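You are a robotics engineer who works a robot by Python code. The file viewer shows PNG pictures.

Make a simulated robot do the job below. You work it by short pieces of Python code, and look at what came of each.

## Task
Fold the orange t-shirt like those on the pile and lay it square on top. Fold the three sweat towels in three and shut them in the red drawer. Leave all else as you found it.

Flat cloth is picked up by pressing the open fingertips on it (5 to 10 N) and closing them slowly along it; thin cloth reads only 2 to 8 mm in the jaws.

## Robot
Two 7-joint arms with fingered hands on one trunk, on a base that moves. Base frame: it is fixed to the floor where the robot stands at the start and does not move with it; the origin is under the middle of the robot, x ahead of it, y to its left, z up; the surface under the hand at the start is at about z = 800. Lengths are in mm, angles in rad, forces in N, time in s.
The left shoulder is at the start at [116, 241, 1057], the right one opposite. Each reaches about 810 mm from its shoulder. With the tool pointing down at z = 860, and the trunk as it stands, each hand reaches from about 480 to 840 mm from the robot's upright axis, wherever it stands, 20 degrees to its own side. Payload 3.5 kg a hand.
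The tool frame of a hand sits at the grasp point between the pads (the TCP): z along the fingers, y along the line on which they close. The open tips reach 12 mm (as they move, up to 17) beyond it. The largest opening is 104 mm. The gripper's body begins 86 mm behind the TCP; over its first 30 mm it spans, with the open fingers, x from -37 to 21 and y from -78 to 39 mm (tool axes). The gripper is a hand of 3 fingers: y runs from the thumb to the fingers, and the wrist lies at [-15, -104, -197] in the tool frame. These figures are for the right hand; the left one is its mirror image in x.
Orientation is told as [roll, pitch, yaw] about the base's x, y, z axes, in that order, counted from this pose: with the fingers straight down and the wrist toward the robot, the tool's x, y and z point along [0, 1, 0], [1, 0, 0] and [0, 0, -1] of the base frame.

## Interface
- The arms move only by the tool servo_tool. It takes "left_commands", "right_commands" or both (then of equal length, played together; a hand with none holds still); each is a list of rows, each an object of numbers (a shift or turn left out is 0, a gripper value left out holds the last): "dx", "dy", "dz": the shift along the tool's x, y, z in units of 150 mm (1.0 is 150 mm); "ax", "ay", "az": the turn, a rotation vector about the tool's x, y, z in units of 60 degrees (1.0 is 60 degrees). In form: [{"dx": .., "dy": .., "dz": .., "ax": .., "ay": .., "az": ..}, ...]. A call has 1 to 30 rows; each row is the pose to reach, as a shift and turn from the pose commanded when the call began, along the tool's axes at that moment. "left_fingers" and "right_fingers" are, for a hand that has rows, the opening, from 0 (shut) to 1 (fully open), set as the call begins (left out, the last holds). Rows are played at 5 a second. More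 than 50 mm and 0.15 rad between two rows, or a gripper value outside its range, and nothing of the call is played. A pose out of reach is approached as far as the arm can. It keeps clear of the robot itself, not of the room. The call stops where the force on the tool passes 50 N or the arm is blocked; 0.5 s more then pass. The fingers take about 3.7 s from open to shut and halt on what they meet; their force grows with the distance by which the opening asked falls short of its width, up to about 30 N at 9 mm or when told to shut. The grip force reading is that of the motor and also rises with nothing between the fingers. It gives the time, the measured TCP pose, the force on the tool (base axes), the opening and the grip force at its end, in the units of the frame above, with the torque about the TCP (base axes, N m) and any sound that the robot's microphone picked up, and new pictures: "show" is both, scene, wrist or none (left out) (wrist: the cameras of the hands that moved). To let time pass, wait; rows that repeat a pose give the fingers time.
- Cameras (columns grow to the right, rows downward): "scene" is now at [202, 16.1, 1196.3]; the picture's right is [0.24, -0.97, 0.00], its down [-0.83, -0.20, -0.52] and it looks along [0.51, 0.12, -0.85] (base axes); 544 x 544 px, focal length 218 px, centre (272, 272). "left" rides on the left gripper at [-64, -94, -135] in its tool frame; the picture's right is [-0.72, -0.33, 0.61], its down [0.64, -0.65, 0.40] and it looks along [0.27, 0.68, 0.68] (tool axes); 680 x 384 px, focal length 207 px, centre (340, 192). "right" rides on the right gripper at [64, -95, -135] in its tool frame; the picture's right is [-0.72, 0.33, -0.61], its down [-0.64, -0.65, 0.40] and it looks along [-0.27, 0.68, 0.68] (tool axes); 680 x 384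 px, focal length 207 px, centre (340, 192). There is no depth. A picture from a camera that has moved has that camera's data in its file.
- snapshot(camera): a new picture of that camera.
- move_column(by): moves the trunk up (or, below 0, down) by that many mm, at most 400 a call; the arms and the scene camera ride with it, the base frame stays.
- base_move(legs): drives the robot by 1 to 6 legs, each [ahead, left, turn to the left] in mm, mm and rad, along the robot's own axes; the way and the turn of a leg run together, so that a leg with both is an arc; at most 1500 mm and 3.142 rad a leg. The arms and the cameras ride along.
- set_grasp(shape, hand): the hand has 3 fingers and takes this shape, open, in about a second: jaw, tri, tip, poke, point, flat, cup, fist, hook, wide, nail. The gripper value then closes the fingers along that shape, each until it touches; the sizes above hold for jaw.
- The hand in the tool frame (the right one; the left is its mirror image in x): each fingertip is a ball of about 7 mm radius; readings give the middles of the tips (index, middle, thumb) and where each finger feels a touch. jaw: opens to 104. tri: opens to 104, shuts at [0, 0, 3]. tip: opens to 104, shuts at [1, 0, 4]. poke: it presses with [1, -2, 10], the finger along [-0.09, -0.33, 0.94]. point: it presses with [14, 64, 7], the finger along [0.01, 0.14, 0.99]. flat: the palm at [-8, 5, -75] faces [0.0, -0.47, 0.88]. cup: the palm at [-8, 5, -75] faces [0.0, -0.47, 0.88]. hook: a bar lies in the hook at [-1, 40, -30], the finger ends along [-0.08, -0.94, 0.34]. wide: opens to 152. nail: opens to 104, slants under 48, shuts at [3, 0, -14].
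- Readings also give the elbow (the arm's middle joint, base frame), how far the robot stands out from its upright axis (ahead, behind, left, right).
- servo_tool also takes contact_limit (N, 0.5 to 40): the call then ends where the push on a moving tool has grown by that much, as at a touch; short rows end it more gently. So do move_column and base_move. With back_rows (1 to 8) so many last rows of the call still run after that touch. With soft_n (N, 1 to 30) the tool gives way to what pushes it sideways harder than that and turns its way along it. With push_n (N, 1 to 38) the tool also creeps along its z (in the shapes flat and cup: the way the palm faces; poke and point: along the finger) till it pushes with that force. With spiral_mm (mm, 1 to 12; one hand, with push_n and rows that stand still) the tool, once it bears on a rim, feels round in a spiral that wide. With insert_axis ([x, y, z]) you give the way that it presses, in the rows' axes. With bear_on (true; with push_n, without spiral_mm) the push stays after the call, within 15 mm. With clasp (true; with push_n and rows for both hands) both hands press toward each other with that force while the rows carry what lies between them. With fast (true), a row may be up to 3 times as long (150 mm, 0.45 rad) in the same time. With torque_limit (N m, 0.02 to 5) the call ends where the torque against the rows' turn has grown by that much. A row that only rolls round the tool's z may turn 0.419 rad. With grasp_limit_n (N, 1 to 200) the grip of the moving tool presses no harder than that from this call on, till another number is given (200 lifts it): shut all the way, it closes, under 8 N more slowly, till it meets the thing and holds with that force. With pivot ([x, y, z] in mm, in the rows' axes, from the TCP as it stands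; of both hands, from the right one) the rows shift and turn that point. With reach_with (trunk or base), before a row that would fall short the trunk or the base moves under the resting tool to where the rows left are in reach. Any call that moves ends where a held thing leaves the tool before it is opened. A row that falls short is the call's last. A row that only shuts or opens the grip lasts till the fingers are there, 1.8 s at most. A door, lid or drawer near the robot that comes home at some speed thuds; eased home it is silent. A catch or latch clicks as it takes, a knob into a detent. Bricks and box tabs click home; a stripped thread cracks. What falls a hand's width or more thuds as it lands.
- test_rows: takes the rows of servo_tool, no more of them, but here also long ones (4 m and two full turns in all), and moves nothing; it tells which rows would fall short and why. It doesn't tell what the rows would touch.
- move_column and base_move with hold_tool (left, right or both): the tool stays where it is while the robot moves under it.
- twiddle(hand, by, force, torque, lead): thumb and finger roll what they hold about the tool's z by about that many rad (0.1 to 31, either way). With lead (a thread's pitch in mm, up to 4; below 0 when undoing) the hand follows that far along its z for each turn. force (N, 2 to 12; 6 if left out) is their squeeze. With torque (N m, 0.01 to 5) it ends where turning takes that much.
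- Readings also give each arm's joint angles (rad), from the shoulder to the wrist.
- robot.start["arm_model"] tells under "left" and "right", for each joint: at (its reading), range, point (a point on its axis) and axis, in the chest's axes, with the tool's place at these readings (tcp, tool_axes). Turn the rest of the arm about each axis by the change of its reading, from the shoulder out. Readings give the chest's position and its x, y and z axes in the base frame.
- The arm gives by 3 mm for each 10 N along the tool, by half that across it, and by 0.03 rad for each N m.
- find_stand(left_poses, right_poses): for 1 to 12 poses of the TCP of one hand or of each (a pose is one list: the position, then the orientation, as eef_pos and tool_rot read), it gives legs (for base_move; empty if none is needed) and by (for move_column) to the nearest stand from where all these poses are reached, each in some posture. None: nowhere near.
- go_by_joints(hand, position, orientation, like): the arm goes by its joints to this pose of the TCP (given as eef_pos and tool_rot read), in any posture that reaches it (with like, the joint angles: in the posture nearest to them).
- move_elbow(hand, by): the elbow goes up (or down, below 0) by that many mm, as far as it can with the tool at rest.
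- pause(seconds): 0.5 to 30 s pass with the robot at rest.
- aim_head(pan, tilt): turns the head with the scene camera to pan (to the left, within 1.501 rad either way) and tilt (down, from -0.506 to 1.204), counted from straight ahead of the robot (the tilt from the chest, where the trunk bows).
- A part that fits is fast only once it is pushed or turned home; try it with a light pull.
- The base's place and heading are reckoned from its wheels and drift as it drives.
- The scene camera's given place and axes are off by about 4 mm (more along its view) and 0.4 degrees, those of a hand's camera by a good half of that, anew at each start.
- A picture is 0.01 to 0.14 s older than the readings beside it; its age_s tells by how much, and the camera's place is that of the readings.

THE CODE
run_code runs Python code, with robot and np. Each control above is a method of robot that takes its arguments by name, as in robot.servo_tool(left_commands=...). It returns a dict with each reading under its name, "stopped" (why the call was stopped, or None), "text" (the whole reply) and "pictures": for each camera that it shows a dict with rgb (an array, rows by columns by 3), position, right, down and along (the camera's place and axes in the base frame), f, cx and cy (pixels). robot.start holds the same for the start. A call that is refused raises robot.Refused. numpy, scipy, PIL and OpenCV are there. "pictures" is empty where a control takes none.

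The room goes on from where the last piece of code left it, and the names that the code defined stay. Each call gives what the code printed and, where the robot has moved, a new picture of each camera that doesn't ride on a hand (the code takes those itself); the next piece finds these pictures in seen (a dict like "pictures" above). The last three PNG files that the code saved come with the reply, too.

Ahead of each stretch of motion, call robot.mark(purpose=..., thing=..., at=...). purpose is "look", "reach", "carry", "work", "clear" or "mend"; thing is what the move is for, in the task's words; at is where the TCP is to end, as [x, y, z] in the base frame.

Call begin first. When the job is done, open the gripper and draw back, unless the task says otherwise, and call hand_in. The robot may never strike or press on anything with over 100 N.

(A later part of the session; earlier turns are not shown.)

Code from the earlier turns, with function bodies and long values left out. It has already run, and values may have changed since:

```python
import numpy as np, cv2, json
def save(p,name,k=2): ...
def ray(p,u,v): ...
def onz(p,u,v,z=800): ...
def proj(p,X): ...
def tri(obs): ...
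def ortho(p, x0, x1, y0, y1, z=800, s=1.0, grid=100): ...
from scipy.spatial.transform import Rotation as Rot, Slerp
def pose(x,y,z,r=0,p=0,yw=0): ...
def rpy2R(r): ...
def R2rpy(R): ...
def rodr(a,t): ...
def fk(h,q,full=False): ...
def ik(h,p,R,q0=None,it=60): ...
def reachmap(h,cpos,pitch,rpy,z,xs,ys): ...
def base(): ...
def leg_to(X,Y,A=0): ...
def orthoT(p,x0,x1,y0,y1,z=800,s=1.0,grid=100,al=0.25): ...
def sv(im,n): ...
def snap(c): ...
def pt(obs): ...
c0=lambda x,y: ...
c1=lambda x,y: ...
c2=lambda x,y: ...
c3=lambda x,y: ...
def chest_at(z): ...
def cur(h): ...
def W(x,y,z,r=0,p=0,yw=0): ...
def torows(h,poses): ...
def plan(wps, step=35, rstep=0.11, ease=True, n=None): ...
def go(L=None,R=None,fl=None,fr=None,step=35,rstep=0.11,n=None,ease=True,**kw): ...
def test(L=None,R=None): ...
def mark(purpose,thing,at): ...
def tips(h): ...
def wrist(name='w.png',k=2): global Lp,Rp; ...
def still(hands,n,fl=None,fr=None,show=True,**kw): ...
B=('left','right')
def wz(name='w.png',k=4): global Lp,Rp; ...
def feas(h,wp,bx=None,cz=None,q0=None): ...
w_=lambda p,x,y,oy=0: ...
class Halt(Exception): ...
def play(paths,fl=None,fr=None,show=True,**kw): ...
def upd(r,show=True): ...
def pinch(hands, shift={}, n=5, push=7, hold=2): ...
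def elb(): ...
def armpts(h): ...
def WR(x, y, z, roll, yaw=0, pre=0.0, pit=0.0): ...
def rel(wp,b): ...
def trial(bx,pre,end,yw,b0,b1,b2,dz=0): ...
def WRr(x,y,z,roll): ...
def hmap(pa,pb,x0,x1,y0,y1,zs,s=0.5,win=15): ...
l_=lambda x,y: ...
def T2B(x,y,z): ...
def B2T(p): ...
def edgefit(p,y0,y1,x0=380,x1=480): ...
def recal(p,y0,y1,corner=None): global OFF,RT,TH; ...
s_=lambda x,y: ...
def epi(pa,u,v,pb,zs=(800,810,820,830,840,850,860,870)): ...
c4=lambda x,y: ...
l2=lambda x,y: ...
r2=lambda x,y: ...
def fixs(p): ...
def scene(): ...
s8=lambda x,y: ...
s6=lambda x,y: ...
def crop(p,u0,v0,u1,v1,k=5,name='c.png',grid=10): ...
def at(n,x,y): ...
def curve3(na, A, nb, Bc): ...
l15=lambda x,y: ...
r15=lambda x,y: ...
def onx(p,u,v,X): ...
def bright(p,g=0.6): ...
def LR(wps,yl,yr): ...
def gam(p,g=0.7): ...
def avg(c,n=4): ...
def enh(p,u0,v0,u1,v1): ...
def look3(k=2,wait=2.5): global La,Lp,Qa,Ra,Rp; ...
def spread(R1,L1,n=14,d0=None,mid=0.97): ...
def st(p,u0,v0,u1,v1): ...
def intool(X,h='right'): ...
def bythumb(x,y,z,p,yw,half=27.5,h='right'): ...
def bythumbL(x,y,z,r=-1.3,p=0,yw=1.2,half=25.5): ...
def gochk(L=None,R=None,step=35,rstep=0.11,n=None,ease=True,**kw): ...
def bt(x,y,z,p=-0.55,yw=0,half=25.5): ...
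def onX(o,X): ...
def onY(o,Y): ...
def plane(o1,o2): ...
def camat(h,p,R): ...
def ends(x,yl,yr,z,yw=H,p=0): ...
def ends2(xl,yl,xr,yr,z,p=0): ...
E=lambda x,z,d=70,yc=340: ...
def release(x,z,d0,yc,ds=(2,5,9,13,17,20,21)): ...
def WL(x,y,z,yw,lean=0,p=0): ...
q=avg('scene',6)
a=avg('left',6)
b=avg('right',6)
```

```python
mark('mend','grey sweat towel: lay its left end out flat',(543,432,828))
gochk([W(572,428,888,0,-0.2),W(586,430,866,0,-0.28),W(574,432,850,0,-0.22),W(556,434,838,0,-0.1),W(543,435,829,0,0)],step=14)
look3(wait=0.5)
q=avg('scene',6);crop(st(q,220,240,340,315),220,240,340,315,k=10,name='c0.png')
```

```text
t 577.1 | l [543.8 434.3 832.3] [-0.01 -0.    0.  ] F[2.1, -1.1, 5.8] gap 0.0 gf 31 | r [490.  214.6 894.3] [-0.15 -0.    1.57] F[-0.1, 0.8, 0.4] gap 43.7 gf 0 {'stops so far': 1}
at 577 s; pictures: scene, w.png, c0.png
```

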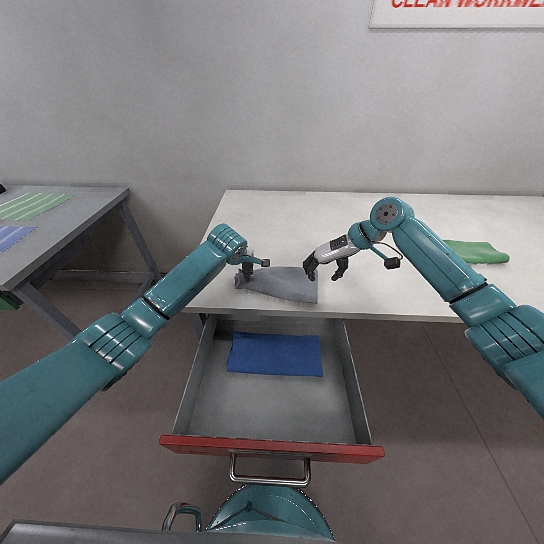

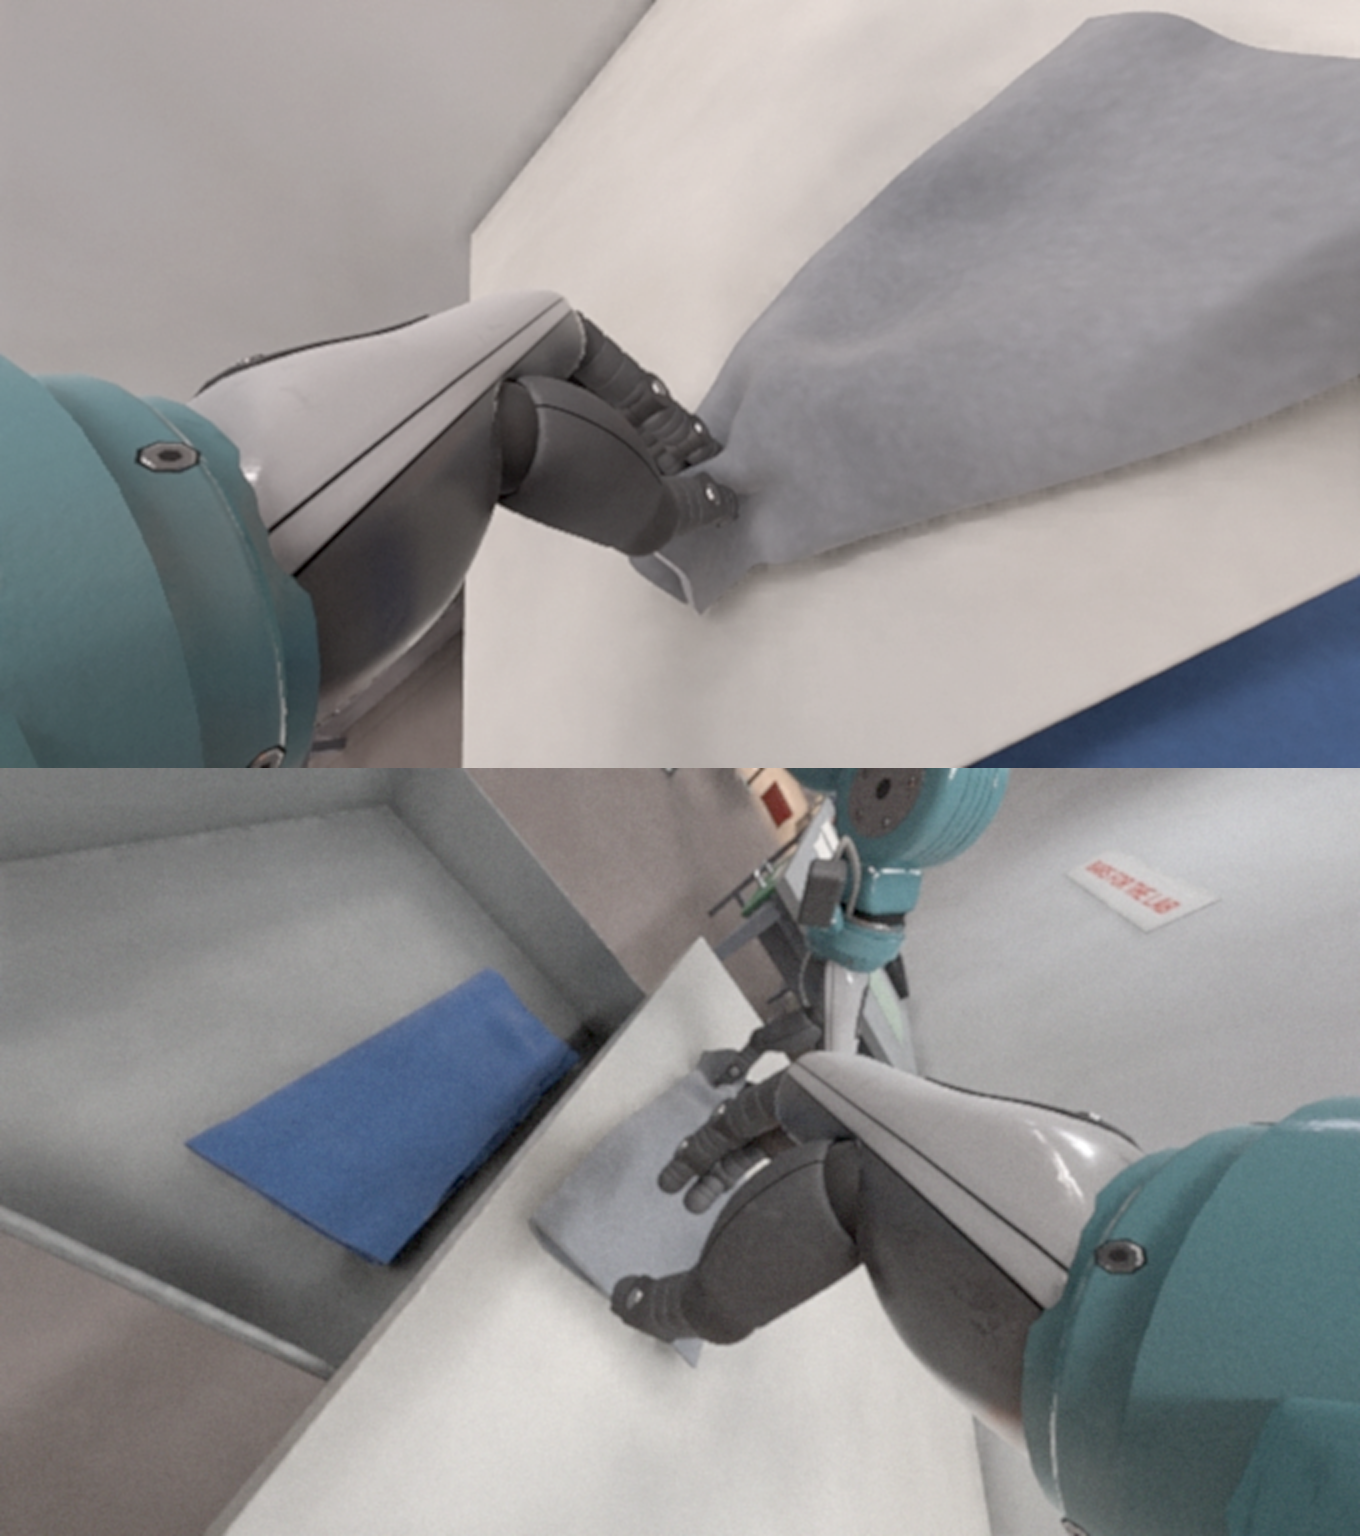

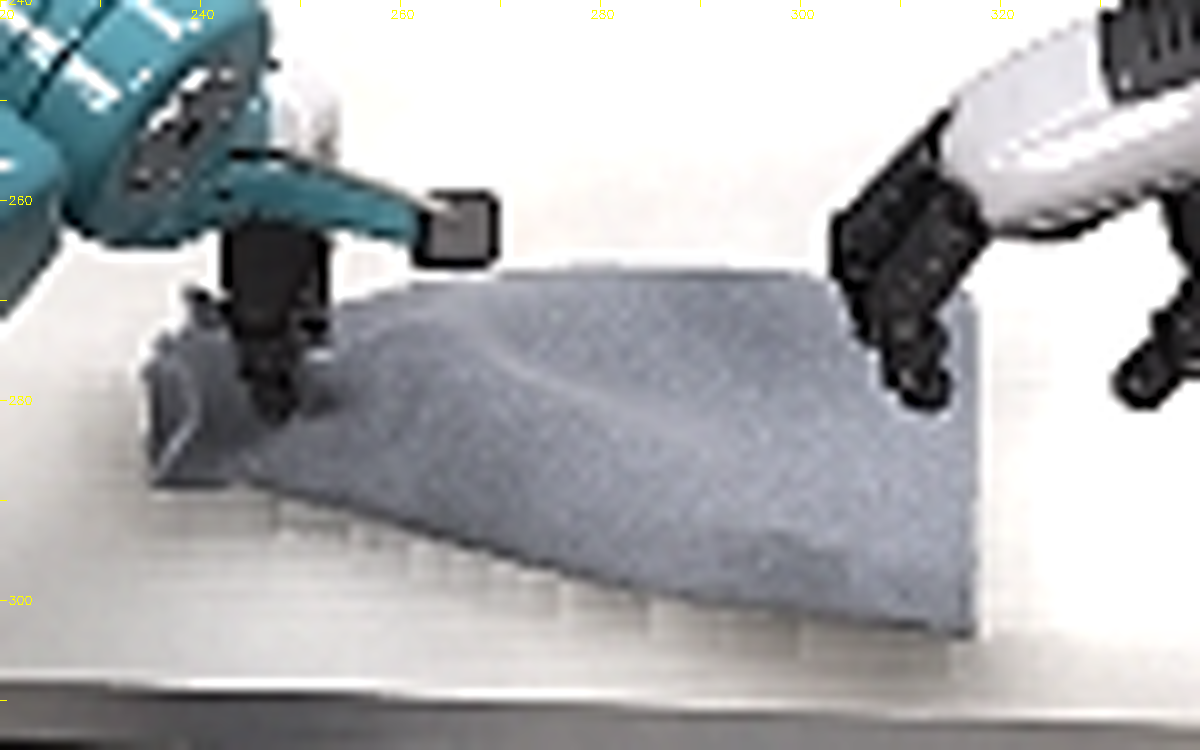

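```python
a=avg('left',6)
sv(np.vstack([orthoT(gam(p,0.7),440,640,170,510,z=810,s=3,grid=20) for p in (q,a)]),'o.png')
for X,p_ in [(540,0.3),(520,0.4),(500,0.45),(480,0.45)]: print(X,p_,feas('left',[W(X,435,850,0,p_)]))
```

```text
540 0.3 ok(0.80)
520 0.4 ok(0.78)
500 0.45 ok(0.87)
480 0.45 ok(1.05)
at 577 s; pictures: o.png
```

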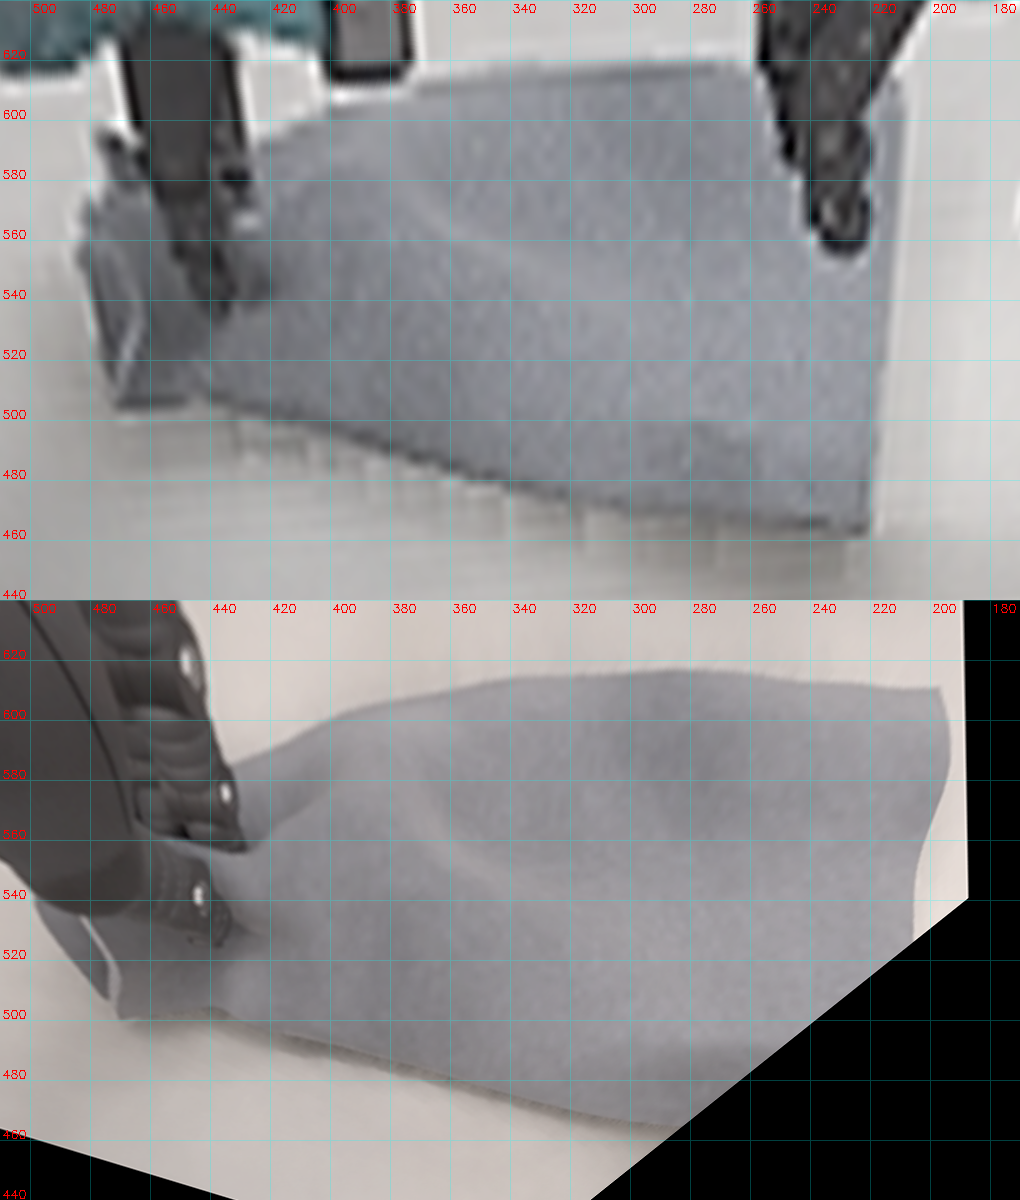

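```python
mark('clear','grey sweat towel',(530,440,885))
play({'left':[W(544,435,z) for z in (834,834,833,832,831,830,829,829,833,845)]},fl=0.6)
gochk([W(540,440,872,0,0,-0.25),WL(522,445,885,-1.4,0.12)],fl=0.42,rstep=0.13)
look3(wait=0.5)
q=avg('scene',6);a=avg('left',6)
sv(np.vstack([orthoT(gam(p,0.7),440,640,170,510,z=812,s=3,grid=20) for p in (q,a)]),'o.png')
```

```text
t 579.7 | l [543.  435.3 842.2] [0.   0.01 0.  ] F[-0.1, -0.6, -0.4] gap 62.6 gf 0 | r [490.3 214.7 894.3] [-0.15 -0.    1.57] F[0.0, 1.1, 0.5] gap 43.7 gf 0 {'stops so far': 1}
t 582.6 | l [522.4 445.1 885. ] [ 0.12 -0.02 -1.4 ] F[0.4, -0.2, 0.1] gap 44.2 gf 0 | r [490.3 214.7 894.4] [-0.15 -0.    1.57] F[-0.1, 0.9, 0.3] gap 43.7 gf 0 {'stops so far': 1}
at 583 s; pictures: scene, w.png, o.png
```

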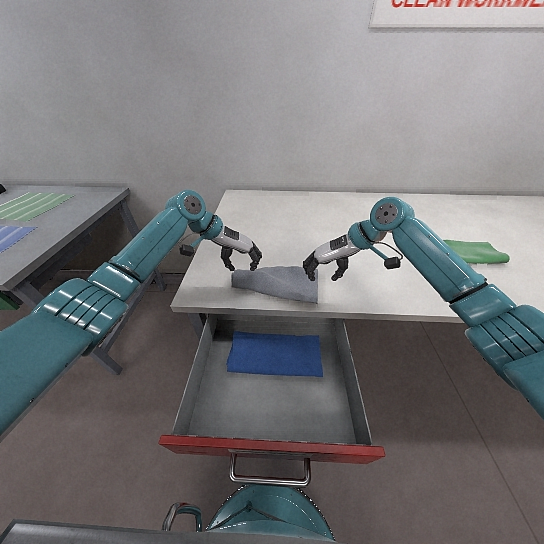

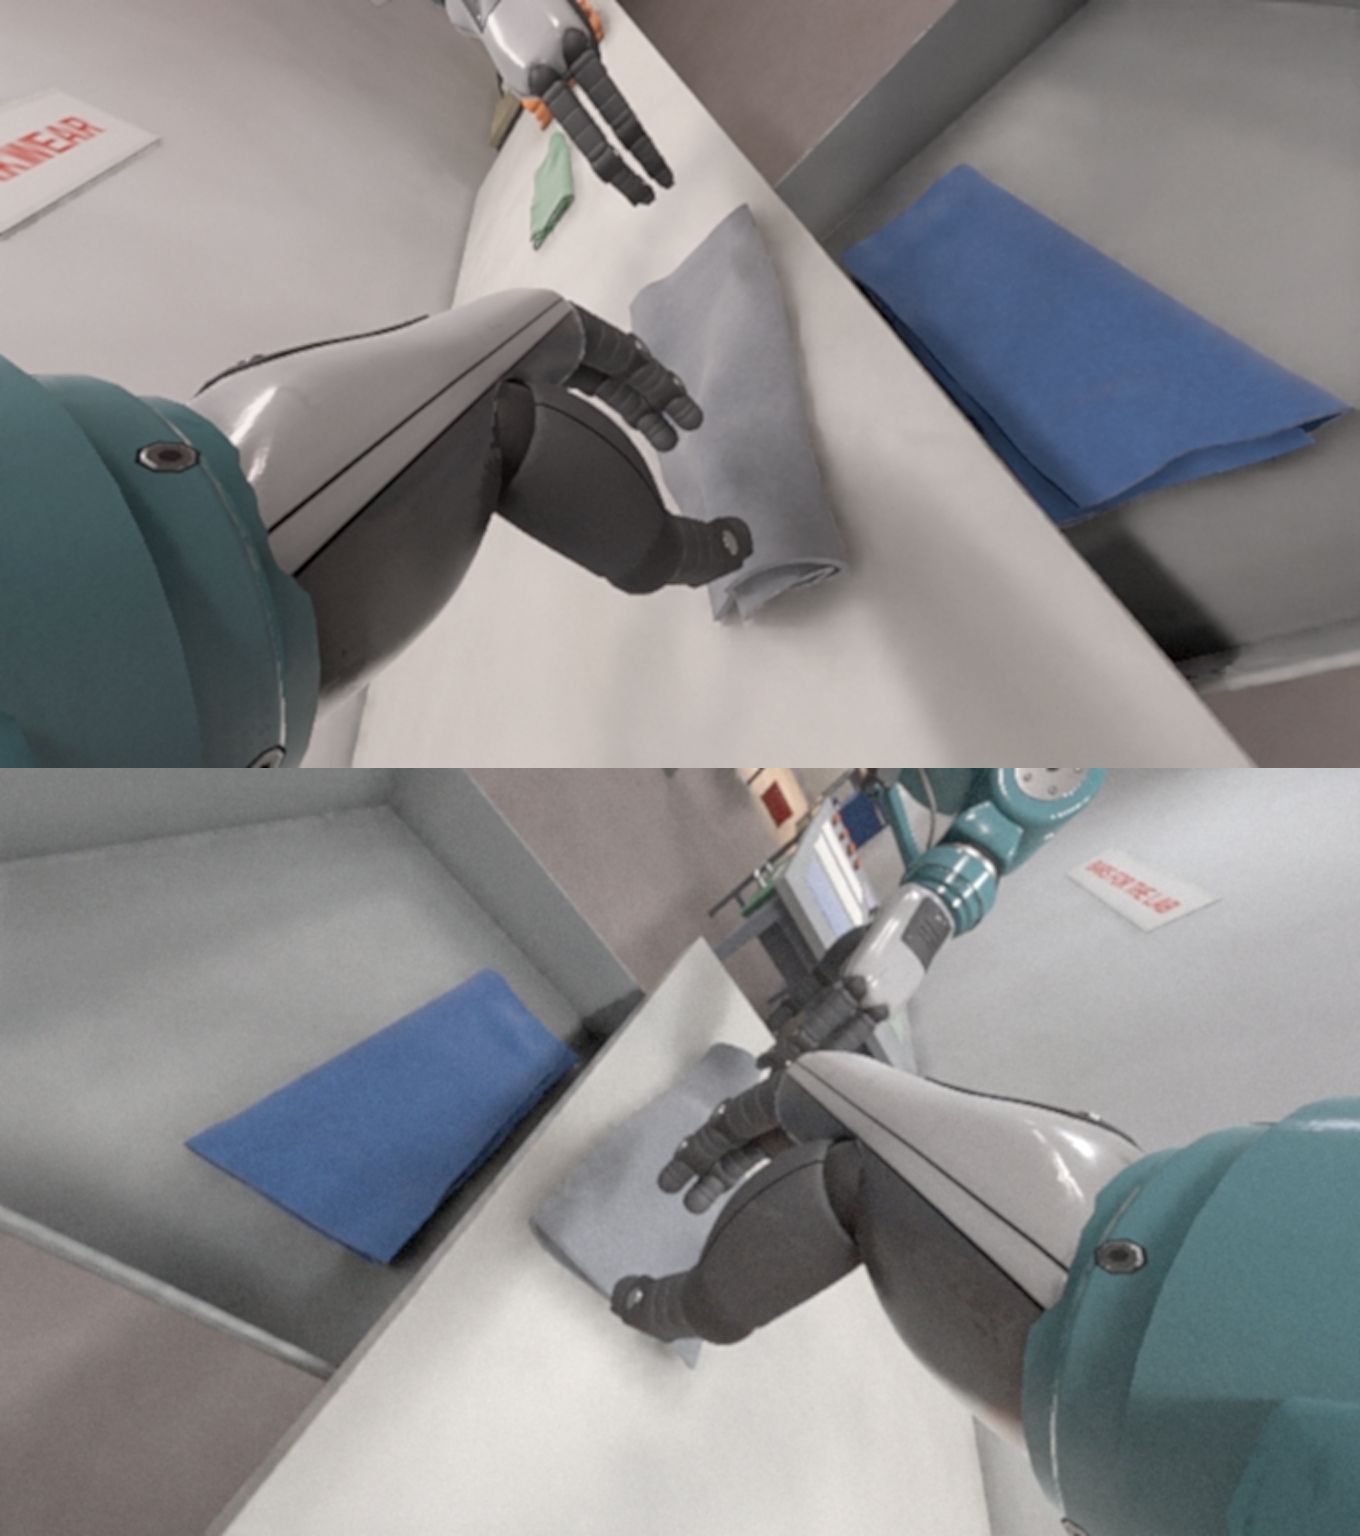

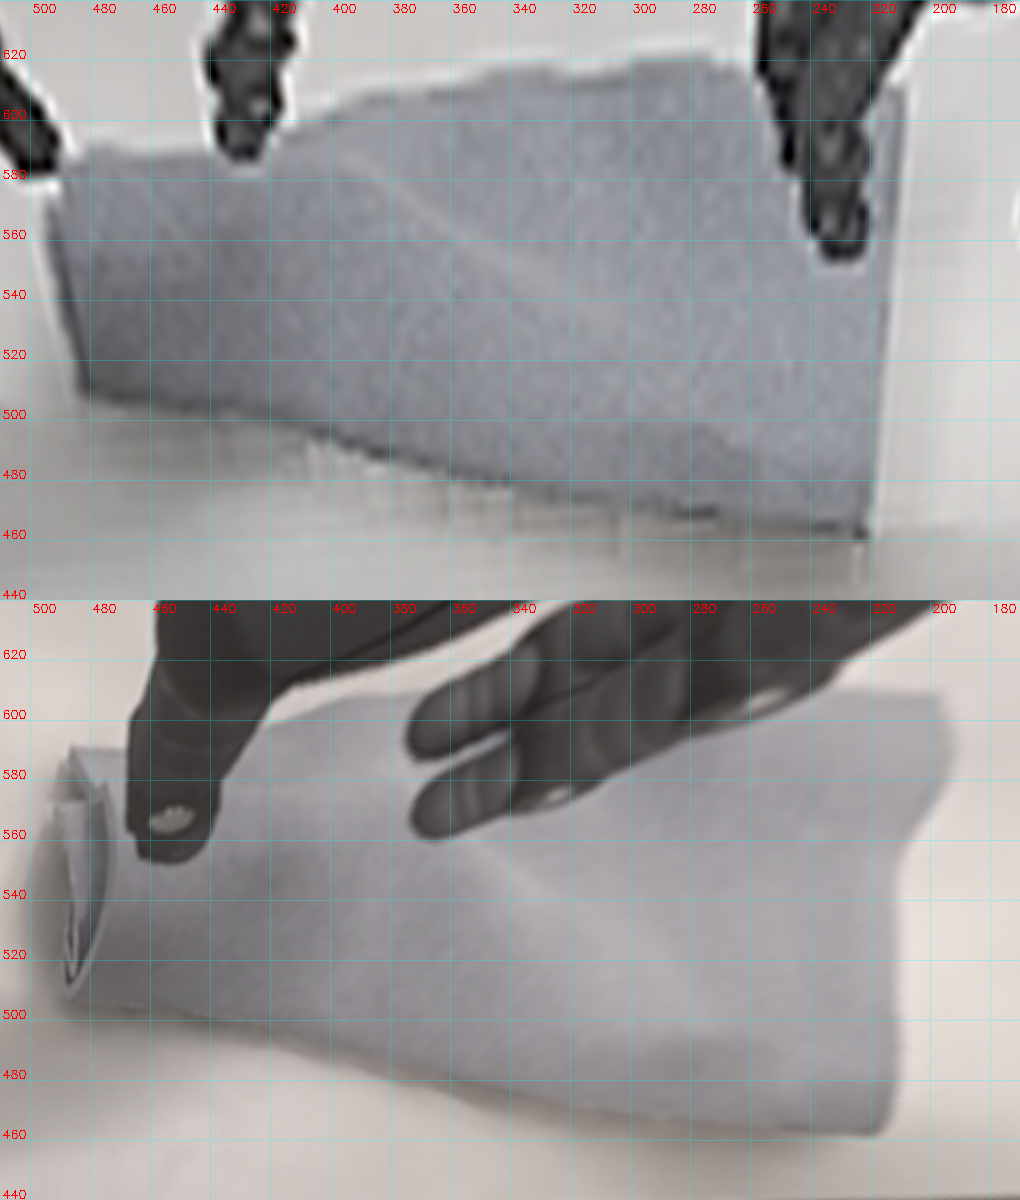

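```python
a=avg('left',12)
crop(st(a,345,255,435,325),345,255,435,325,k=14,name='c1.png')
print(B2T(a['position']))
```

```text
[ 426.75299176  528.1865516  1009.4       ]
at 583 s; pictures: c1.png
```

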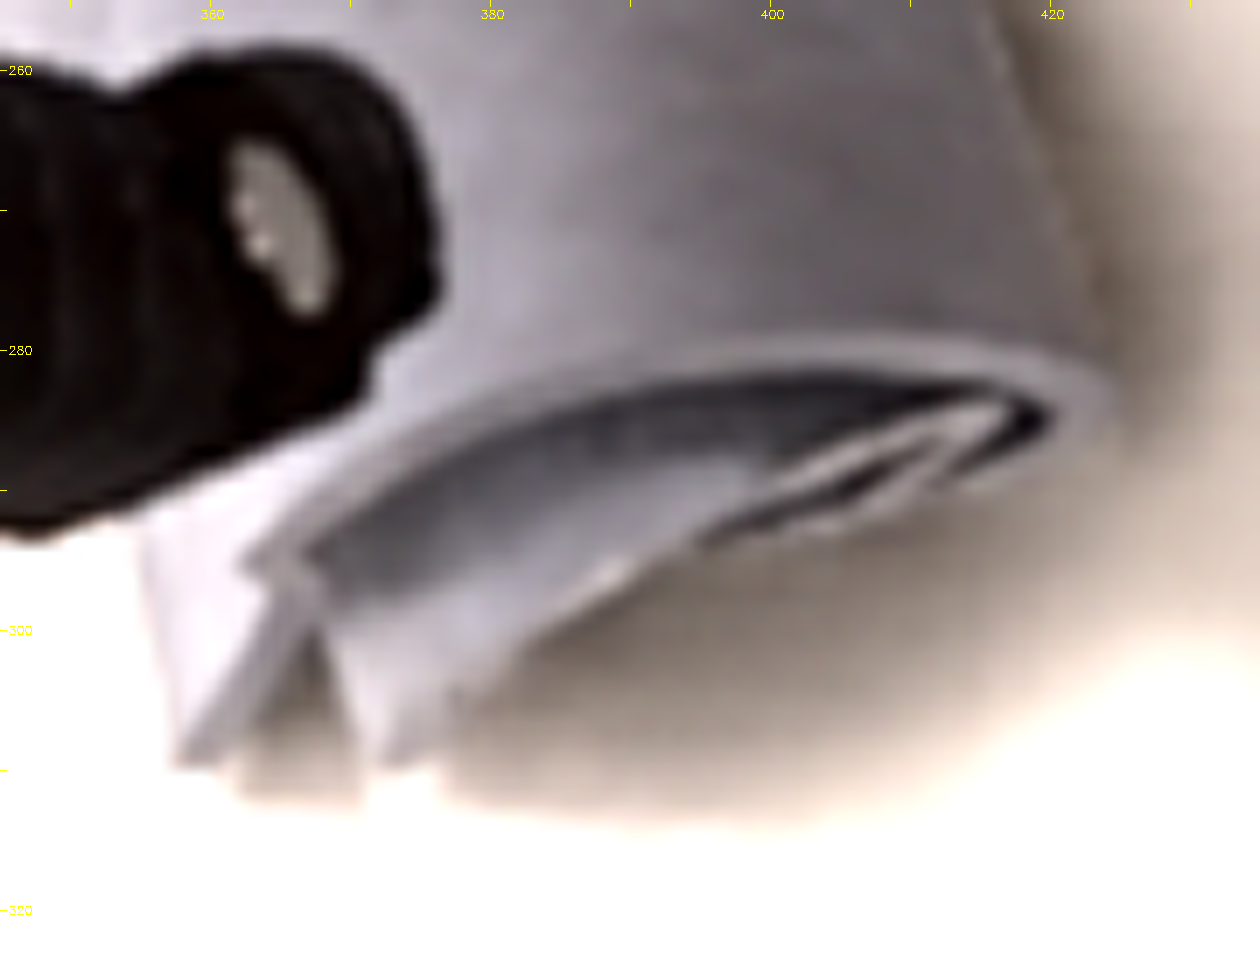

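```python
def uv(h,pose,X):
    c,ri,dn,al=camat(h,*pose);d=np.array(X,float)-c
    return (np.array([340+207*(d@ri)/(d@al),192+207*(d@dn)/(d@al)]).round(),c.round())
for pose in [W(560,545,835,0,-0.5,-1.0),W(580,540,835,0,-0.6,-0.9),W(590,520,832,0,-0.6,-1.1),W(600,540,832,0,-0.7,-1.0),W(470,540,835,0,-0.6,-1.6)]:
    print(feas('left',[pose]),[uv('left',pose,X)[0].tolist() for X in [(505,488,810),(550,488,845),(590,488,805)]],uv('left',pose,(0,0,0))[1])
```

```text
ok(0.66) [[432.0, 185.0], [368.0, 177.0], [366.0, 214.0]] [427. 634. 908.]
ok(0.62) [[463.0, 185.0], [387.0, 174.0], [385.0, 215.0]] [434. 621. 893.]
NO(28) [[463.0, 184.0], [381.0, 179.0], [377.0, 228.0]] [463. 628. 890.]
NO(31) [[485.0, 166.0], [400.0, 162.0], [397.0, 213.0]] [460. 639. 875.]
NO(16) [[340.0, 244.0], [291.0, 247.0], [293.0, 287.0]] [411. 696. 893.]
at 583 s; pictures: none, as the robot has not moved
```

```python
mark('look','grey sweat towel: its left end from the side',(575,575,840))
gochk([W(555,530,880,0,-0.3,-1.15),W(575,575,840,0,-0.6,-0.9)],rstep=0.13)
a=avg('left',12)
crop(st(a,350,120,490,240),350,120,490,240,k=9,name='c1.png')
print(B2T(a['position']))
```

```text
t 584.7 | l [574.1 575.7 839.3] [-0.01 -0.59 -0.89] F[-0.3, 0.3, 0.6] gap 44.2 gf 0 | r [490.3 214.6 894.4] [-0.15 -0.    1.57] F[-0.5, 0.8, 0.3] gap 43.7 gf 0 {'stops so far': 1}
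[427.64338695 656.17583708 899.2       ]
at 585 s; pictures: scene, c1.png
```

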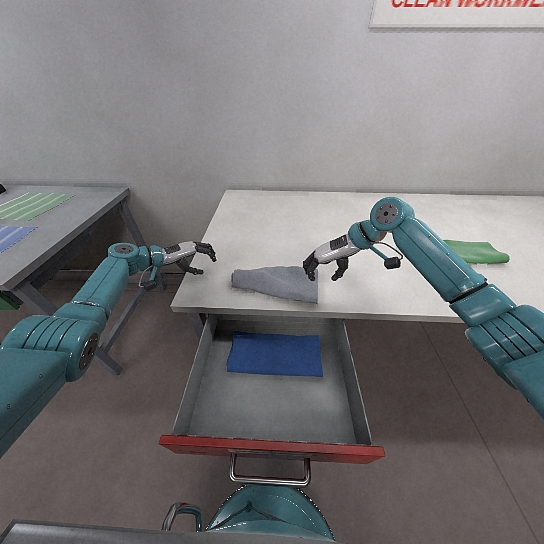

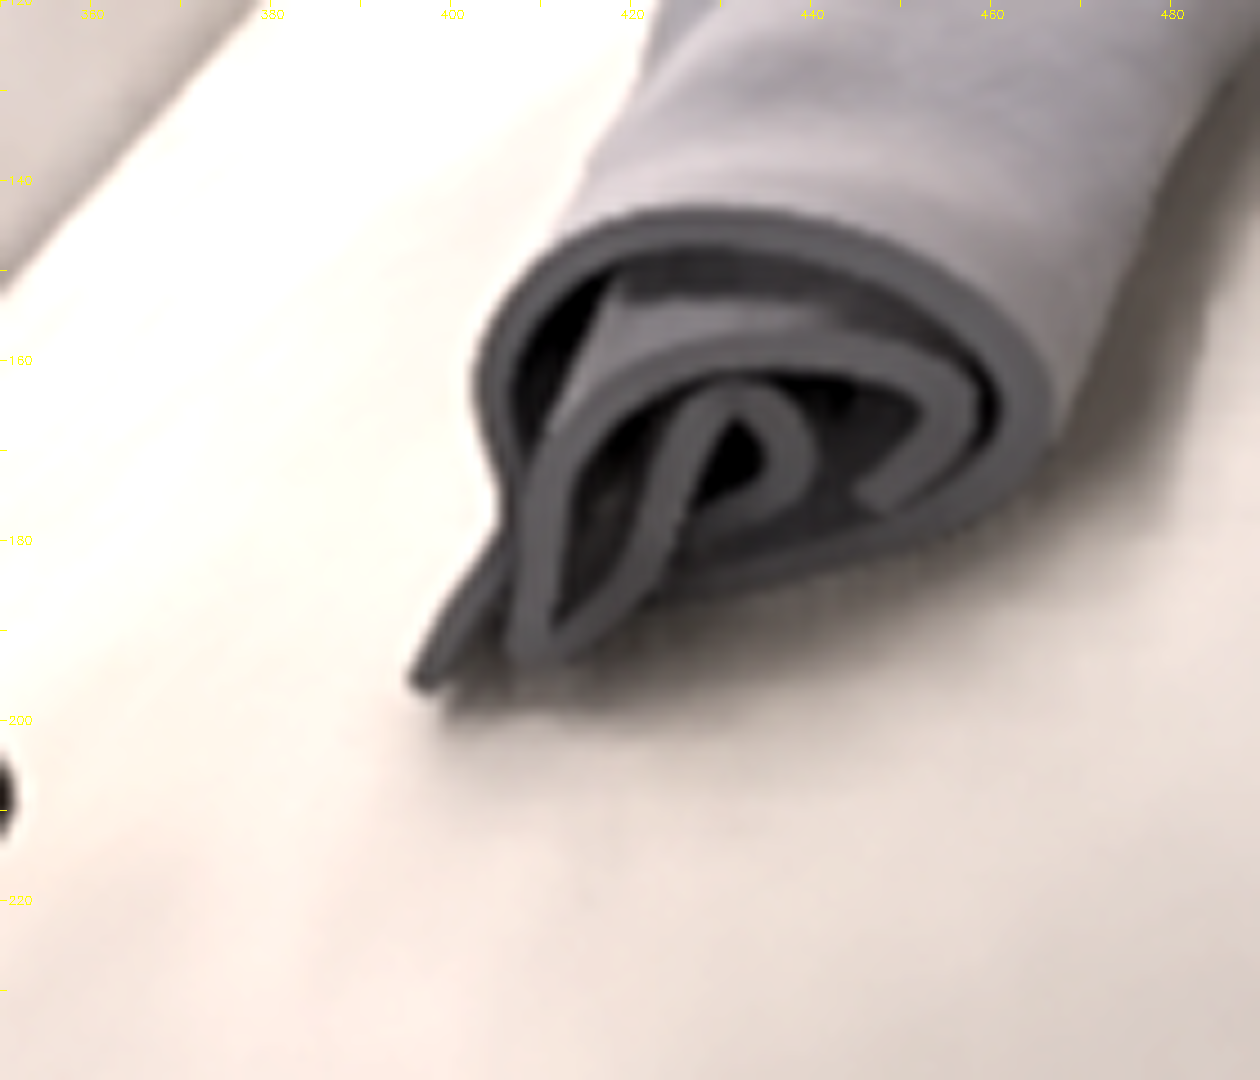

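```python
def orthoY(p,Y,x0,x1,z0,z1,s=8,grid=10):
    xs=x1-np.arange(int((x1-x0)*s))/s;zs=z1-np.arange(int((z1-z0)*s))/s
    XX,ZZ=np.meshgrid(xs,zs)
    o=T2B(0,Y,0);ex=T2B(1,Y,0)-o
    Pw=o+XX[...,None]*ex+ZZ[...,None]*np.array([0,0,1.])
    u=proj(p,Pw).astype(np.float32)
    im=cv2.remap(p['rgb'],u[...,0]-0.5,u[...,1]-0.5,cv2.INTER_CUBIC)
    for x in range(int(np.ceil(x0/grid)*grid),int(x1),grid):
        c=int((x1-x)*s);im[:,c:c+1]=(im[:,c:c+1]*0.6+np.array([0,255,255])*0.4);cv2.putText(im,str(x),(c+2,12),0,0.4,(255,0,0),1)
    for z in range(int(np.ceil(z0/grid)*grid),int(z1),grid):
        c=int((z1-z)*s);im[c:c+1]=(im[c:c+1]*0.6+np.array([0,255,255])*0.4);cv2.putText(im,str(z),(2,c-2),0,0.4,(255,0,0),1)
    return im
SV=a
sv(np.vstack([orthoY(st(a,350,120,490,240),Y,480,620,790,865) for Y in (484,494)]),'o.png')
```

```text
at 585 s; pictures: o.png
```

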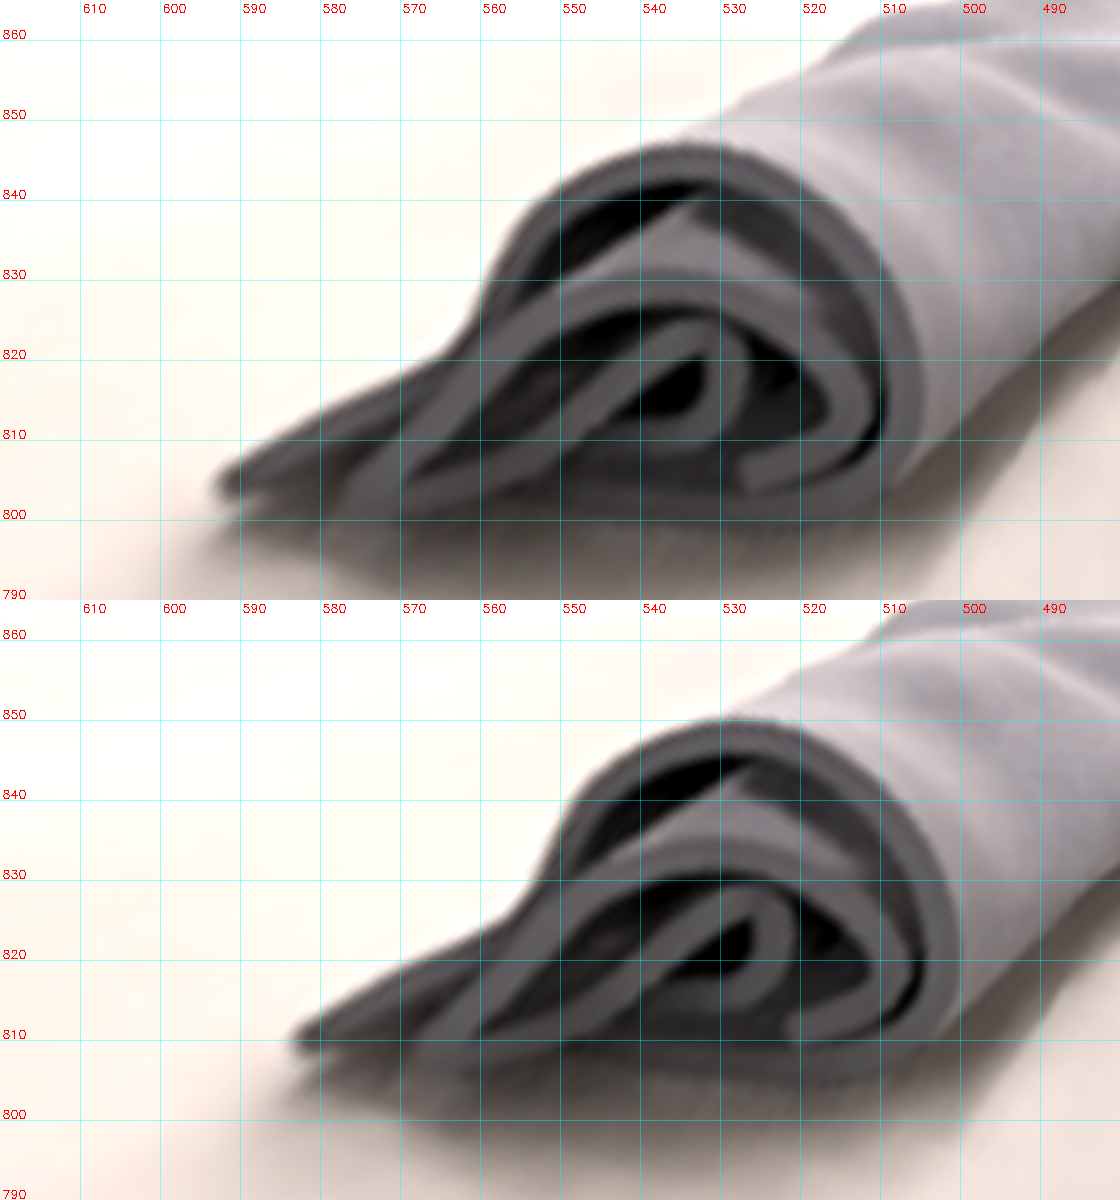

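```python
def tipsof(pose,h,half=29):
    s=1 if h=='right' else -1
    return np.array([pose[0]+pose[1]@np.array(t) for t in ([6*s,half,3.7],[-11*s,half,4],[0,-half,3])]).round(1)
def WL2(x,y,z,yw,lean):
    # lean about the closing line, so thumb and fingers stay level
    R0=rpy2R([0,0,yw]);ax=R0[:,1]*np.sign(yw)
    return (np.array([x,y,z],float),Rot.from_rotvec(-ax*lean).as_matrix()@R0)
for lean in (0.25,0.3,0.35):
    l=WL2(575,443,824,-1.35,lean);r_=WL2(578,262,826,1.3,lean)
    print(lean,feas('left',[l]),feas('right',[r_]),l[1][:,2].round(2),r_[1][:,2].round(2))
print(tipsof(l,'left'),tipsof(r_,'right'))
print(feas('left',[WL2(460,443,824,-1.45,0.3)]),feas('right',[WL2(462,262,824,1.3,0.3)]))
```

```text
0.25 ok(0.52) ok(0.64) [ 0.24  0.05 -0.97] [ 0.24 -0.07 -0.97]
0.3 ok(0.67) ok(0.75) [ 0.29  0.06 -0.96] [ 0.28 -0.08 -0.96]
0.35 ok(0.78) ok(0.84) [ 0.33  0.08 -0.94] [ 0.33 -0.09 -0.94]
[[577.1 413.7 818.5]
 [592.8 417.3 824. ]
 [569.7 471.5 821.2]] [[581.5 291.1 820.5]
 [597.  286.8 826. ]
 [571.2 233.8 823.2]]
ok(1.49) ok(1.57)
at 585 s; pictures: none, as the robot has not moved
```

```python
mark('mend','grey sweat towel: press its far edge',(575,442,820))
Lw=[W(570,530,882,0,-0.3,-1.1),WL2(574,455,872,-1.33,0.24),WL2(576,441,850,-1.35,0.25),WL2(576,441,826,-1.35,0.25)]
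Rw=[WL2(520,232,888,1.48,0.18),WL2(566,256,868,1.33,0.24),WL2(578,262,850,1.3,0.25),WL2(578,262,829,1.3,0.25)]
gochk(Lw,Rw,rstep=0.12,step=30)
still(B,4,push_n=5)
print(tips('left').round(1),tips('right').round(1))
look3(wait=0.3)
```

```text
t 587.3 | l [575.7 440.5 826.5] [ 0.25  0.   -1.35] F[0.7, -0.7, 0.5] gap 44.2 gf 0 | r [577.9 261.9 829.2] [-0.25  0.01  1.3 ] F[-0.1, 0.3, 0.9] gap 43.7 gf 0 {'stops so far': 1}
t 588.7 | l [576.7 441.1 822.6] [ 0.26  0.   -1.35] F[0.9, -0.1, 2.5] gap 42.3 gf 0 | r [578.1 262.2 825.6] [-0.25  0.01  1.3 ] F[-0.1, 0.7, 1.8] gap 43.7 gf 0 {'stops so far': 1}
[[578.5 412.3 816.1]
 [593.9 415.  821.4]
 [570.8 471.1 819.9]] [[580.5 291.8 820.1]
 [597.3 286.6 823.8]
 [571.8 233.  823.3]]
at 589 s; pictures: scene, w.png
```

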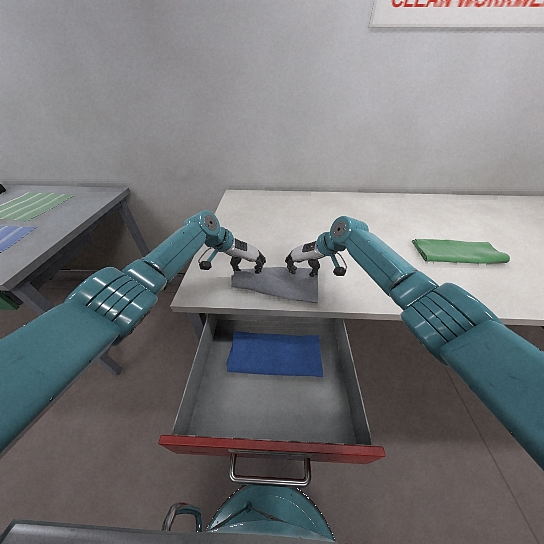

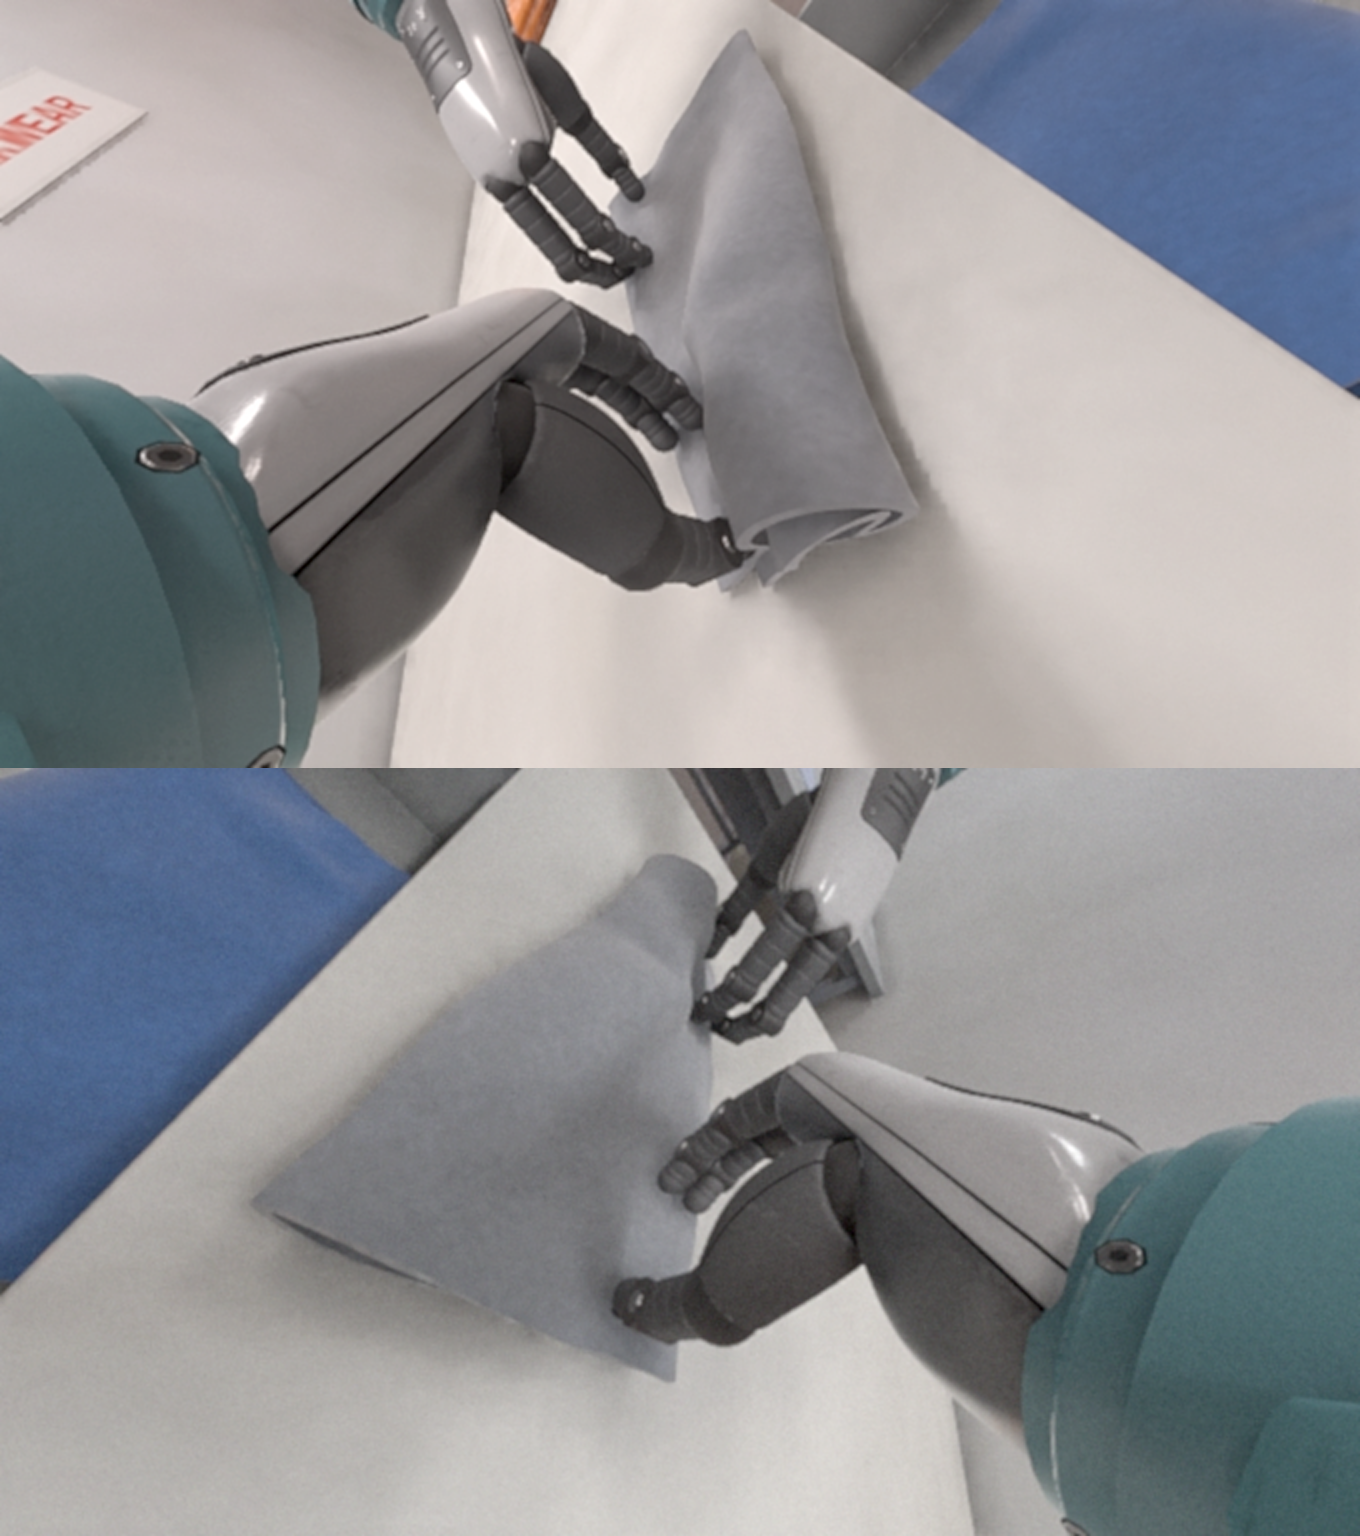

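```python
play({'left':[WL2(x,441,z,-1.35,0.23) for x,z in [(575,828),(570,828),(569.5,824)]],'right':[WL2(578,262,z,1.3,0.25) for z in (825,824.5,824)]})
still(B,4,push_n=7)
print(tips('left').round(1),tips('right').round(1))
a=avg('left',8)
crop(st(a,320,190,470,310),320,190,470,310,k=8,name='c1.png')
```

```text
t 589.8 | l [569.7 441.2 823.3] [ 0.23  0.   -1.35] F[0.2, -0.3, 1.7] gap 43.5 gf 0 | r [578.3 261.4 824. ] [-0.25 -0.    1.3 ] F[-0.1, 0.5, 2.0] gap 42.8 gf 0 {'stops so far': 1}
t 591.0 | l [571.6 440.6 820.5] [ 0.23  0.   -1.35] F[-0.3, -0.3, 3.8] gap 45.3 gf 0 | r [579.5 262.  821.5] [-0.25 -0.    1.3 ] F[-0.4, 0.2, 4.9] gap 43.7 gf 0 {'stops so far': 1}
[[572.8 411.2 815.2]
 [588.8 414.6 818.9]
 [565.7 470.1 818.7]] [[581.2 290.2 816.2]
 [598.7 286.5 820.1]
 [572.5 233.  818.5]]
at 591 s; pictures: scene, c1.png
```

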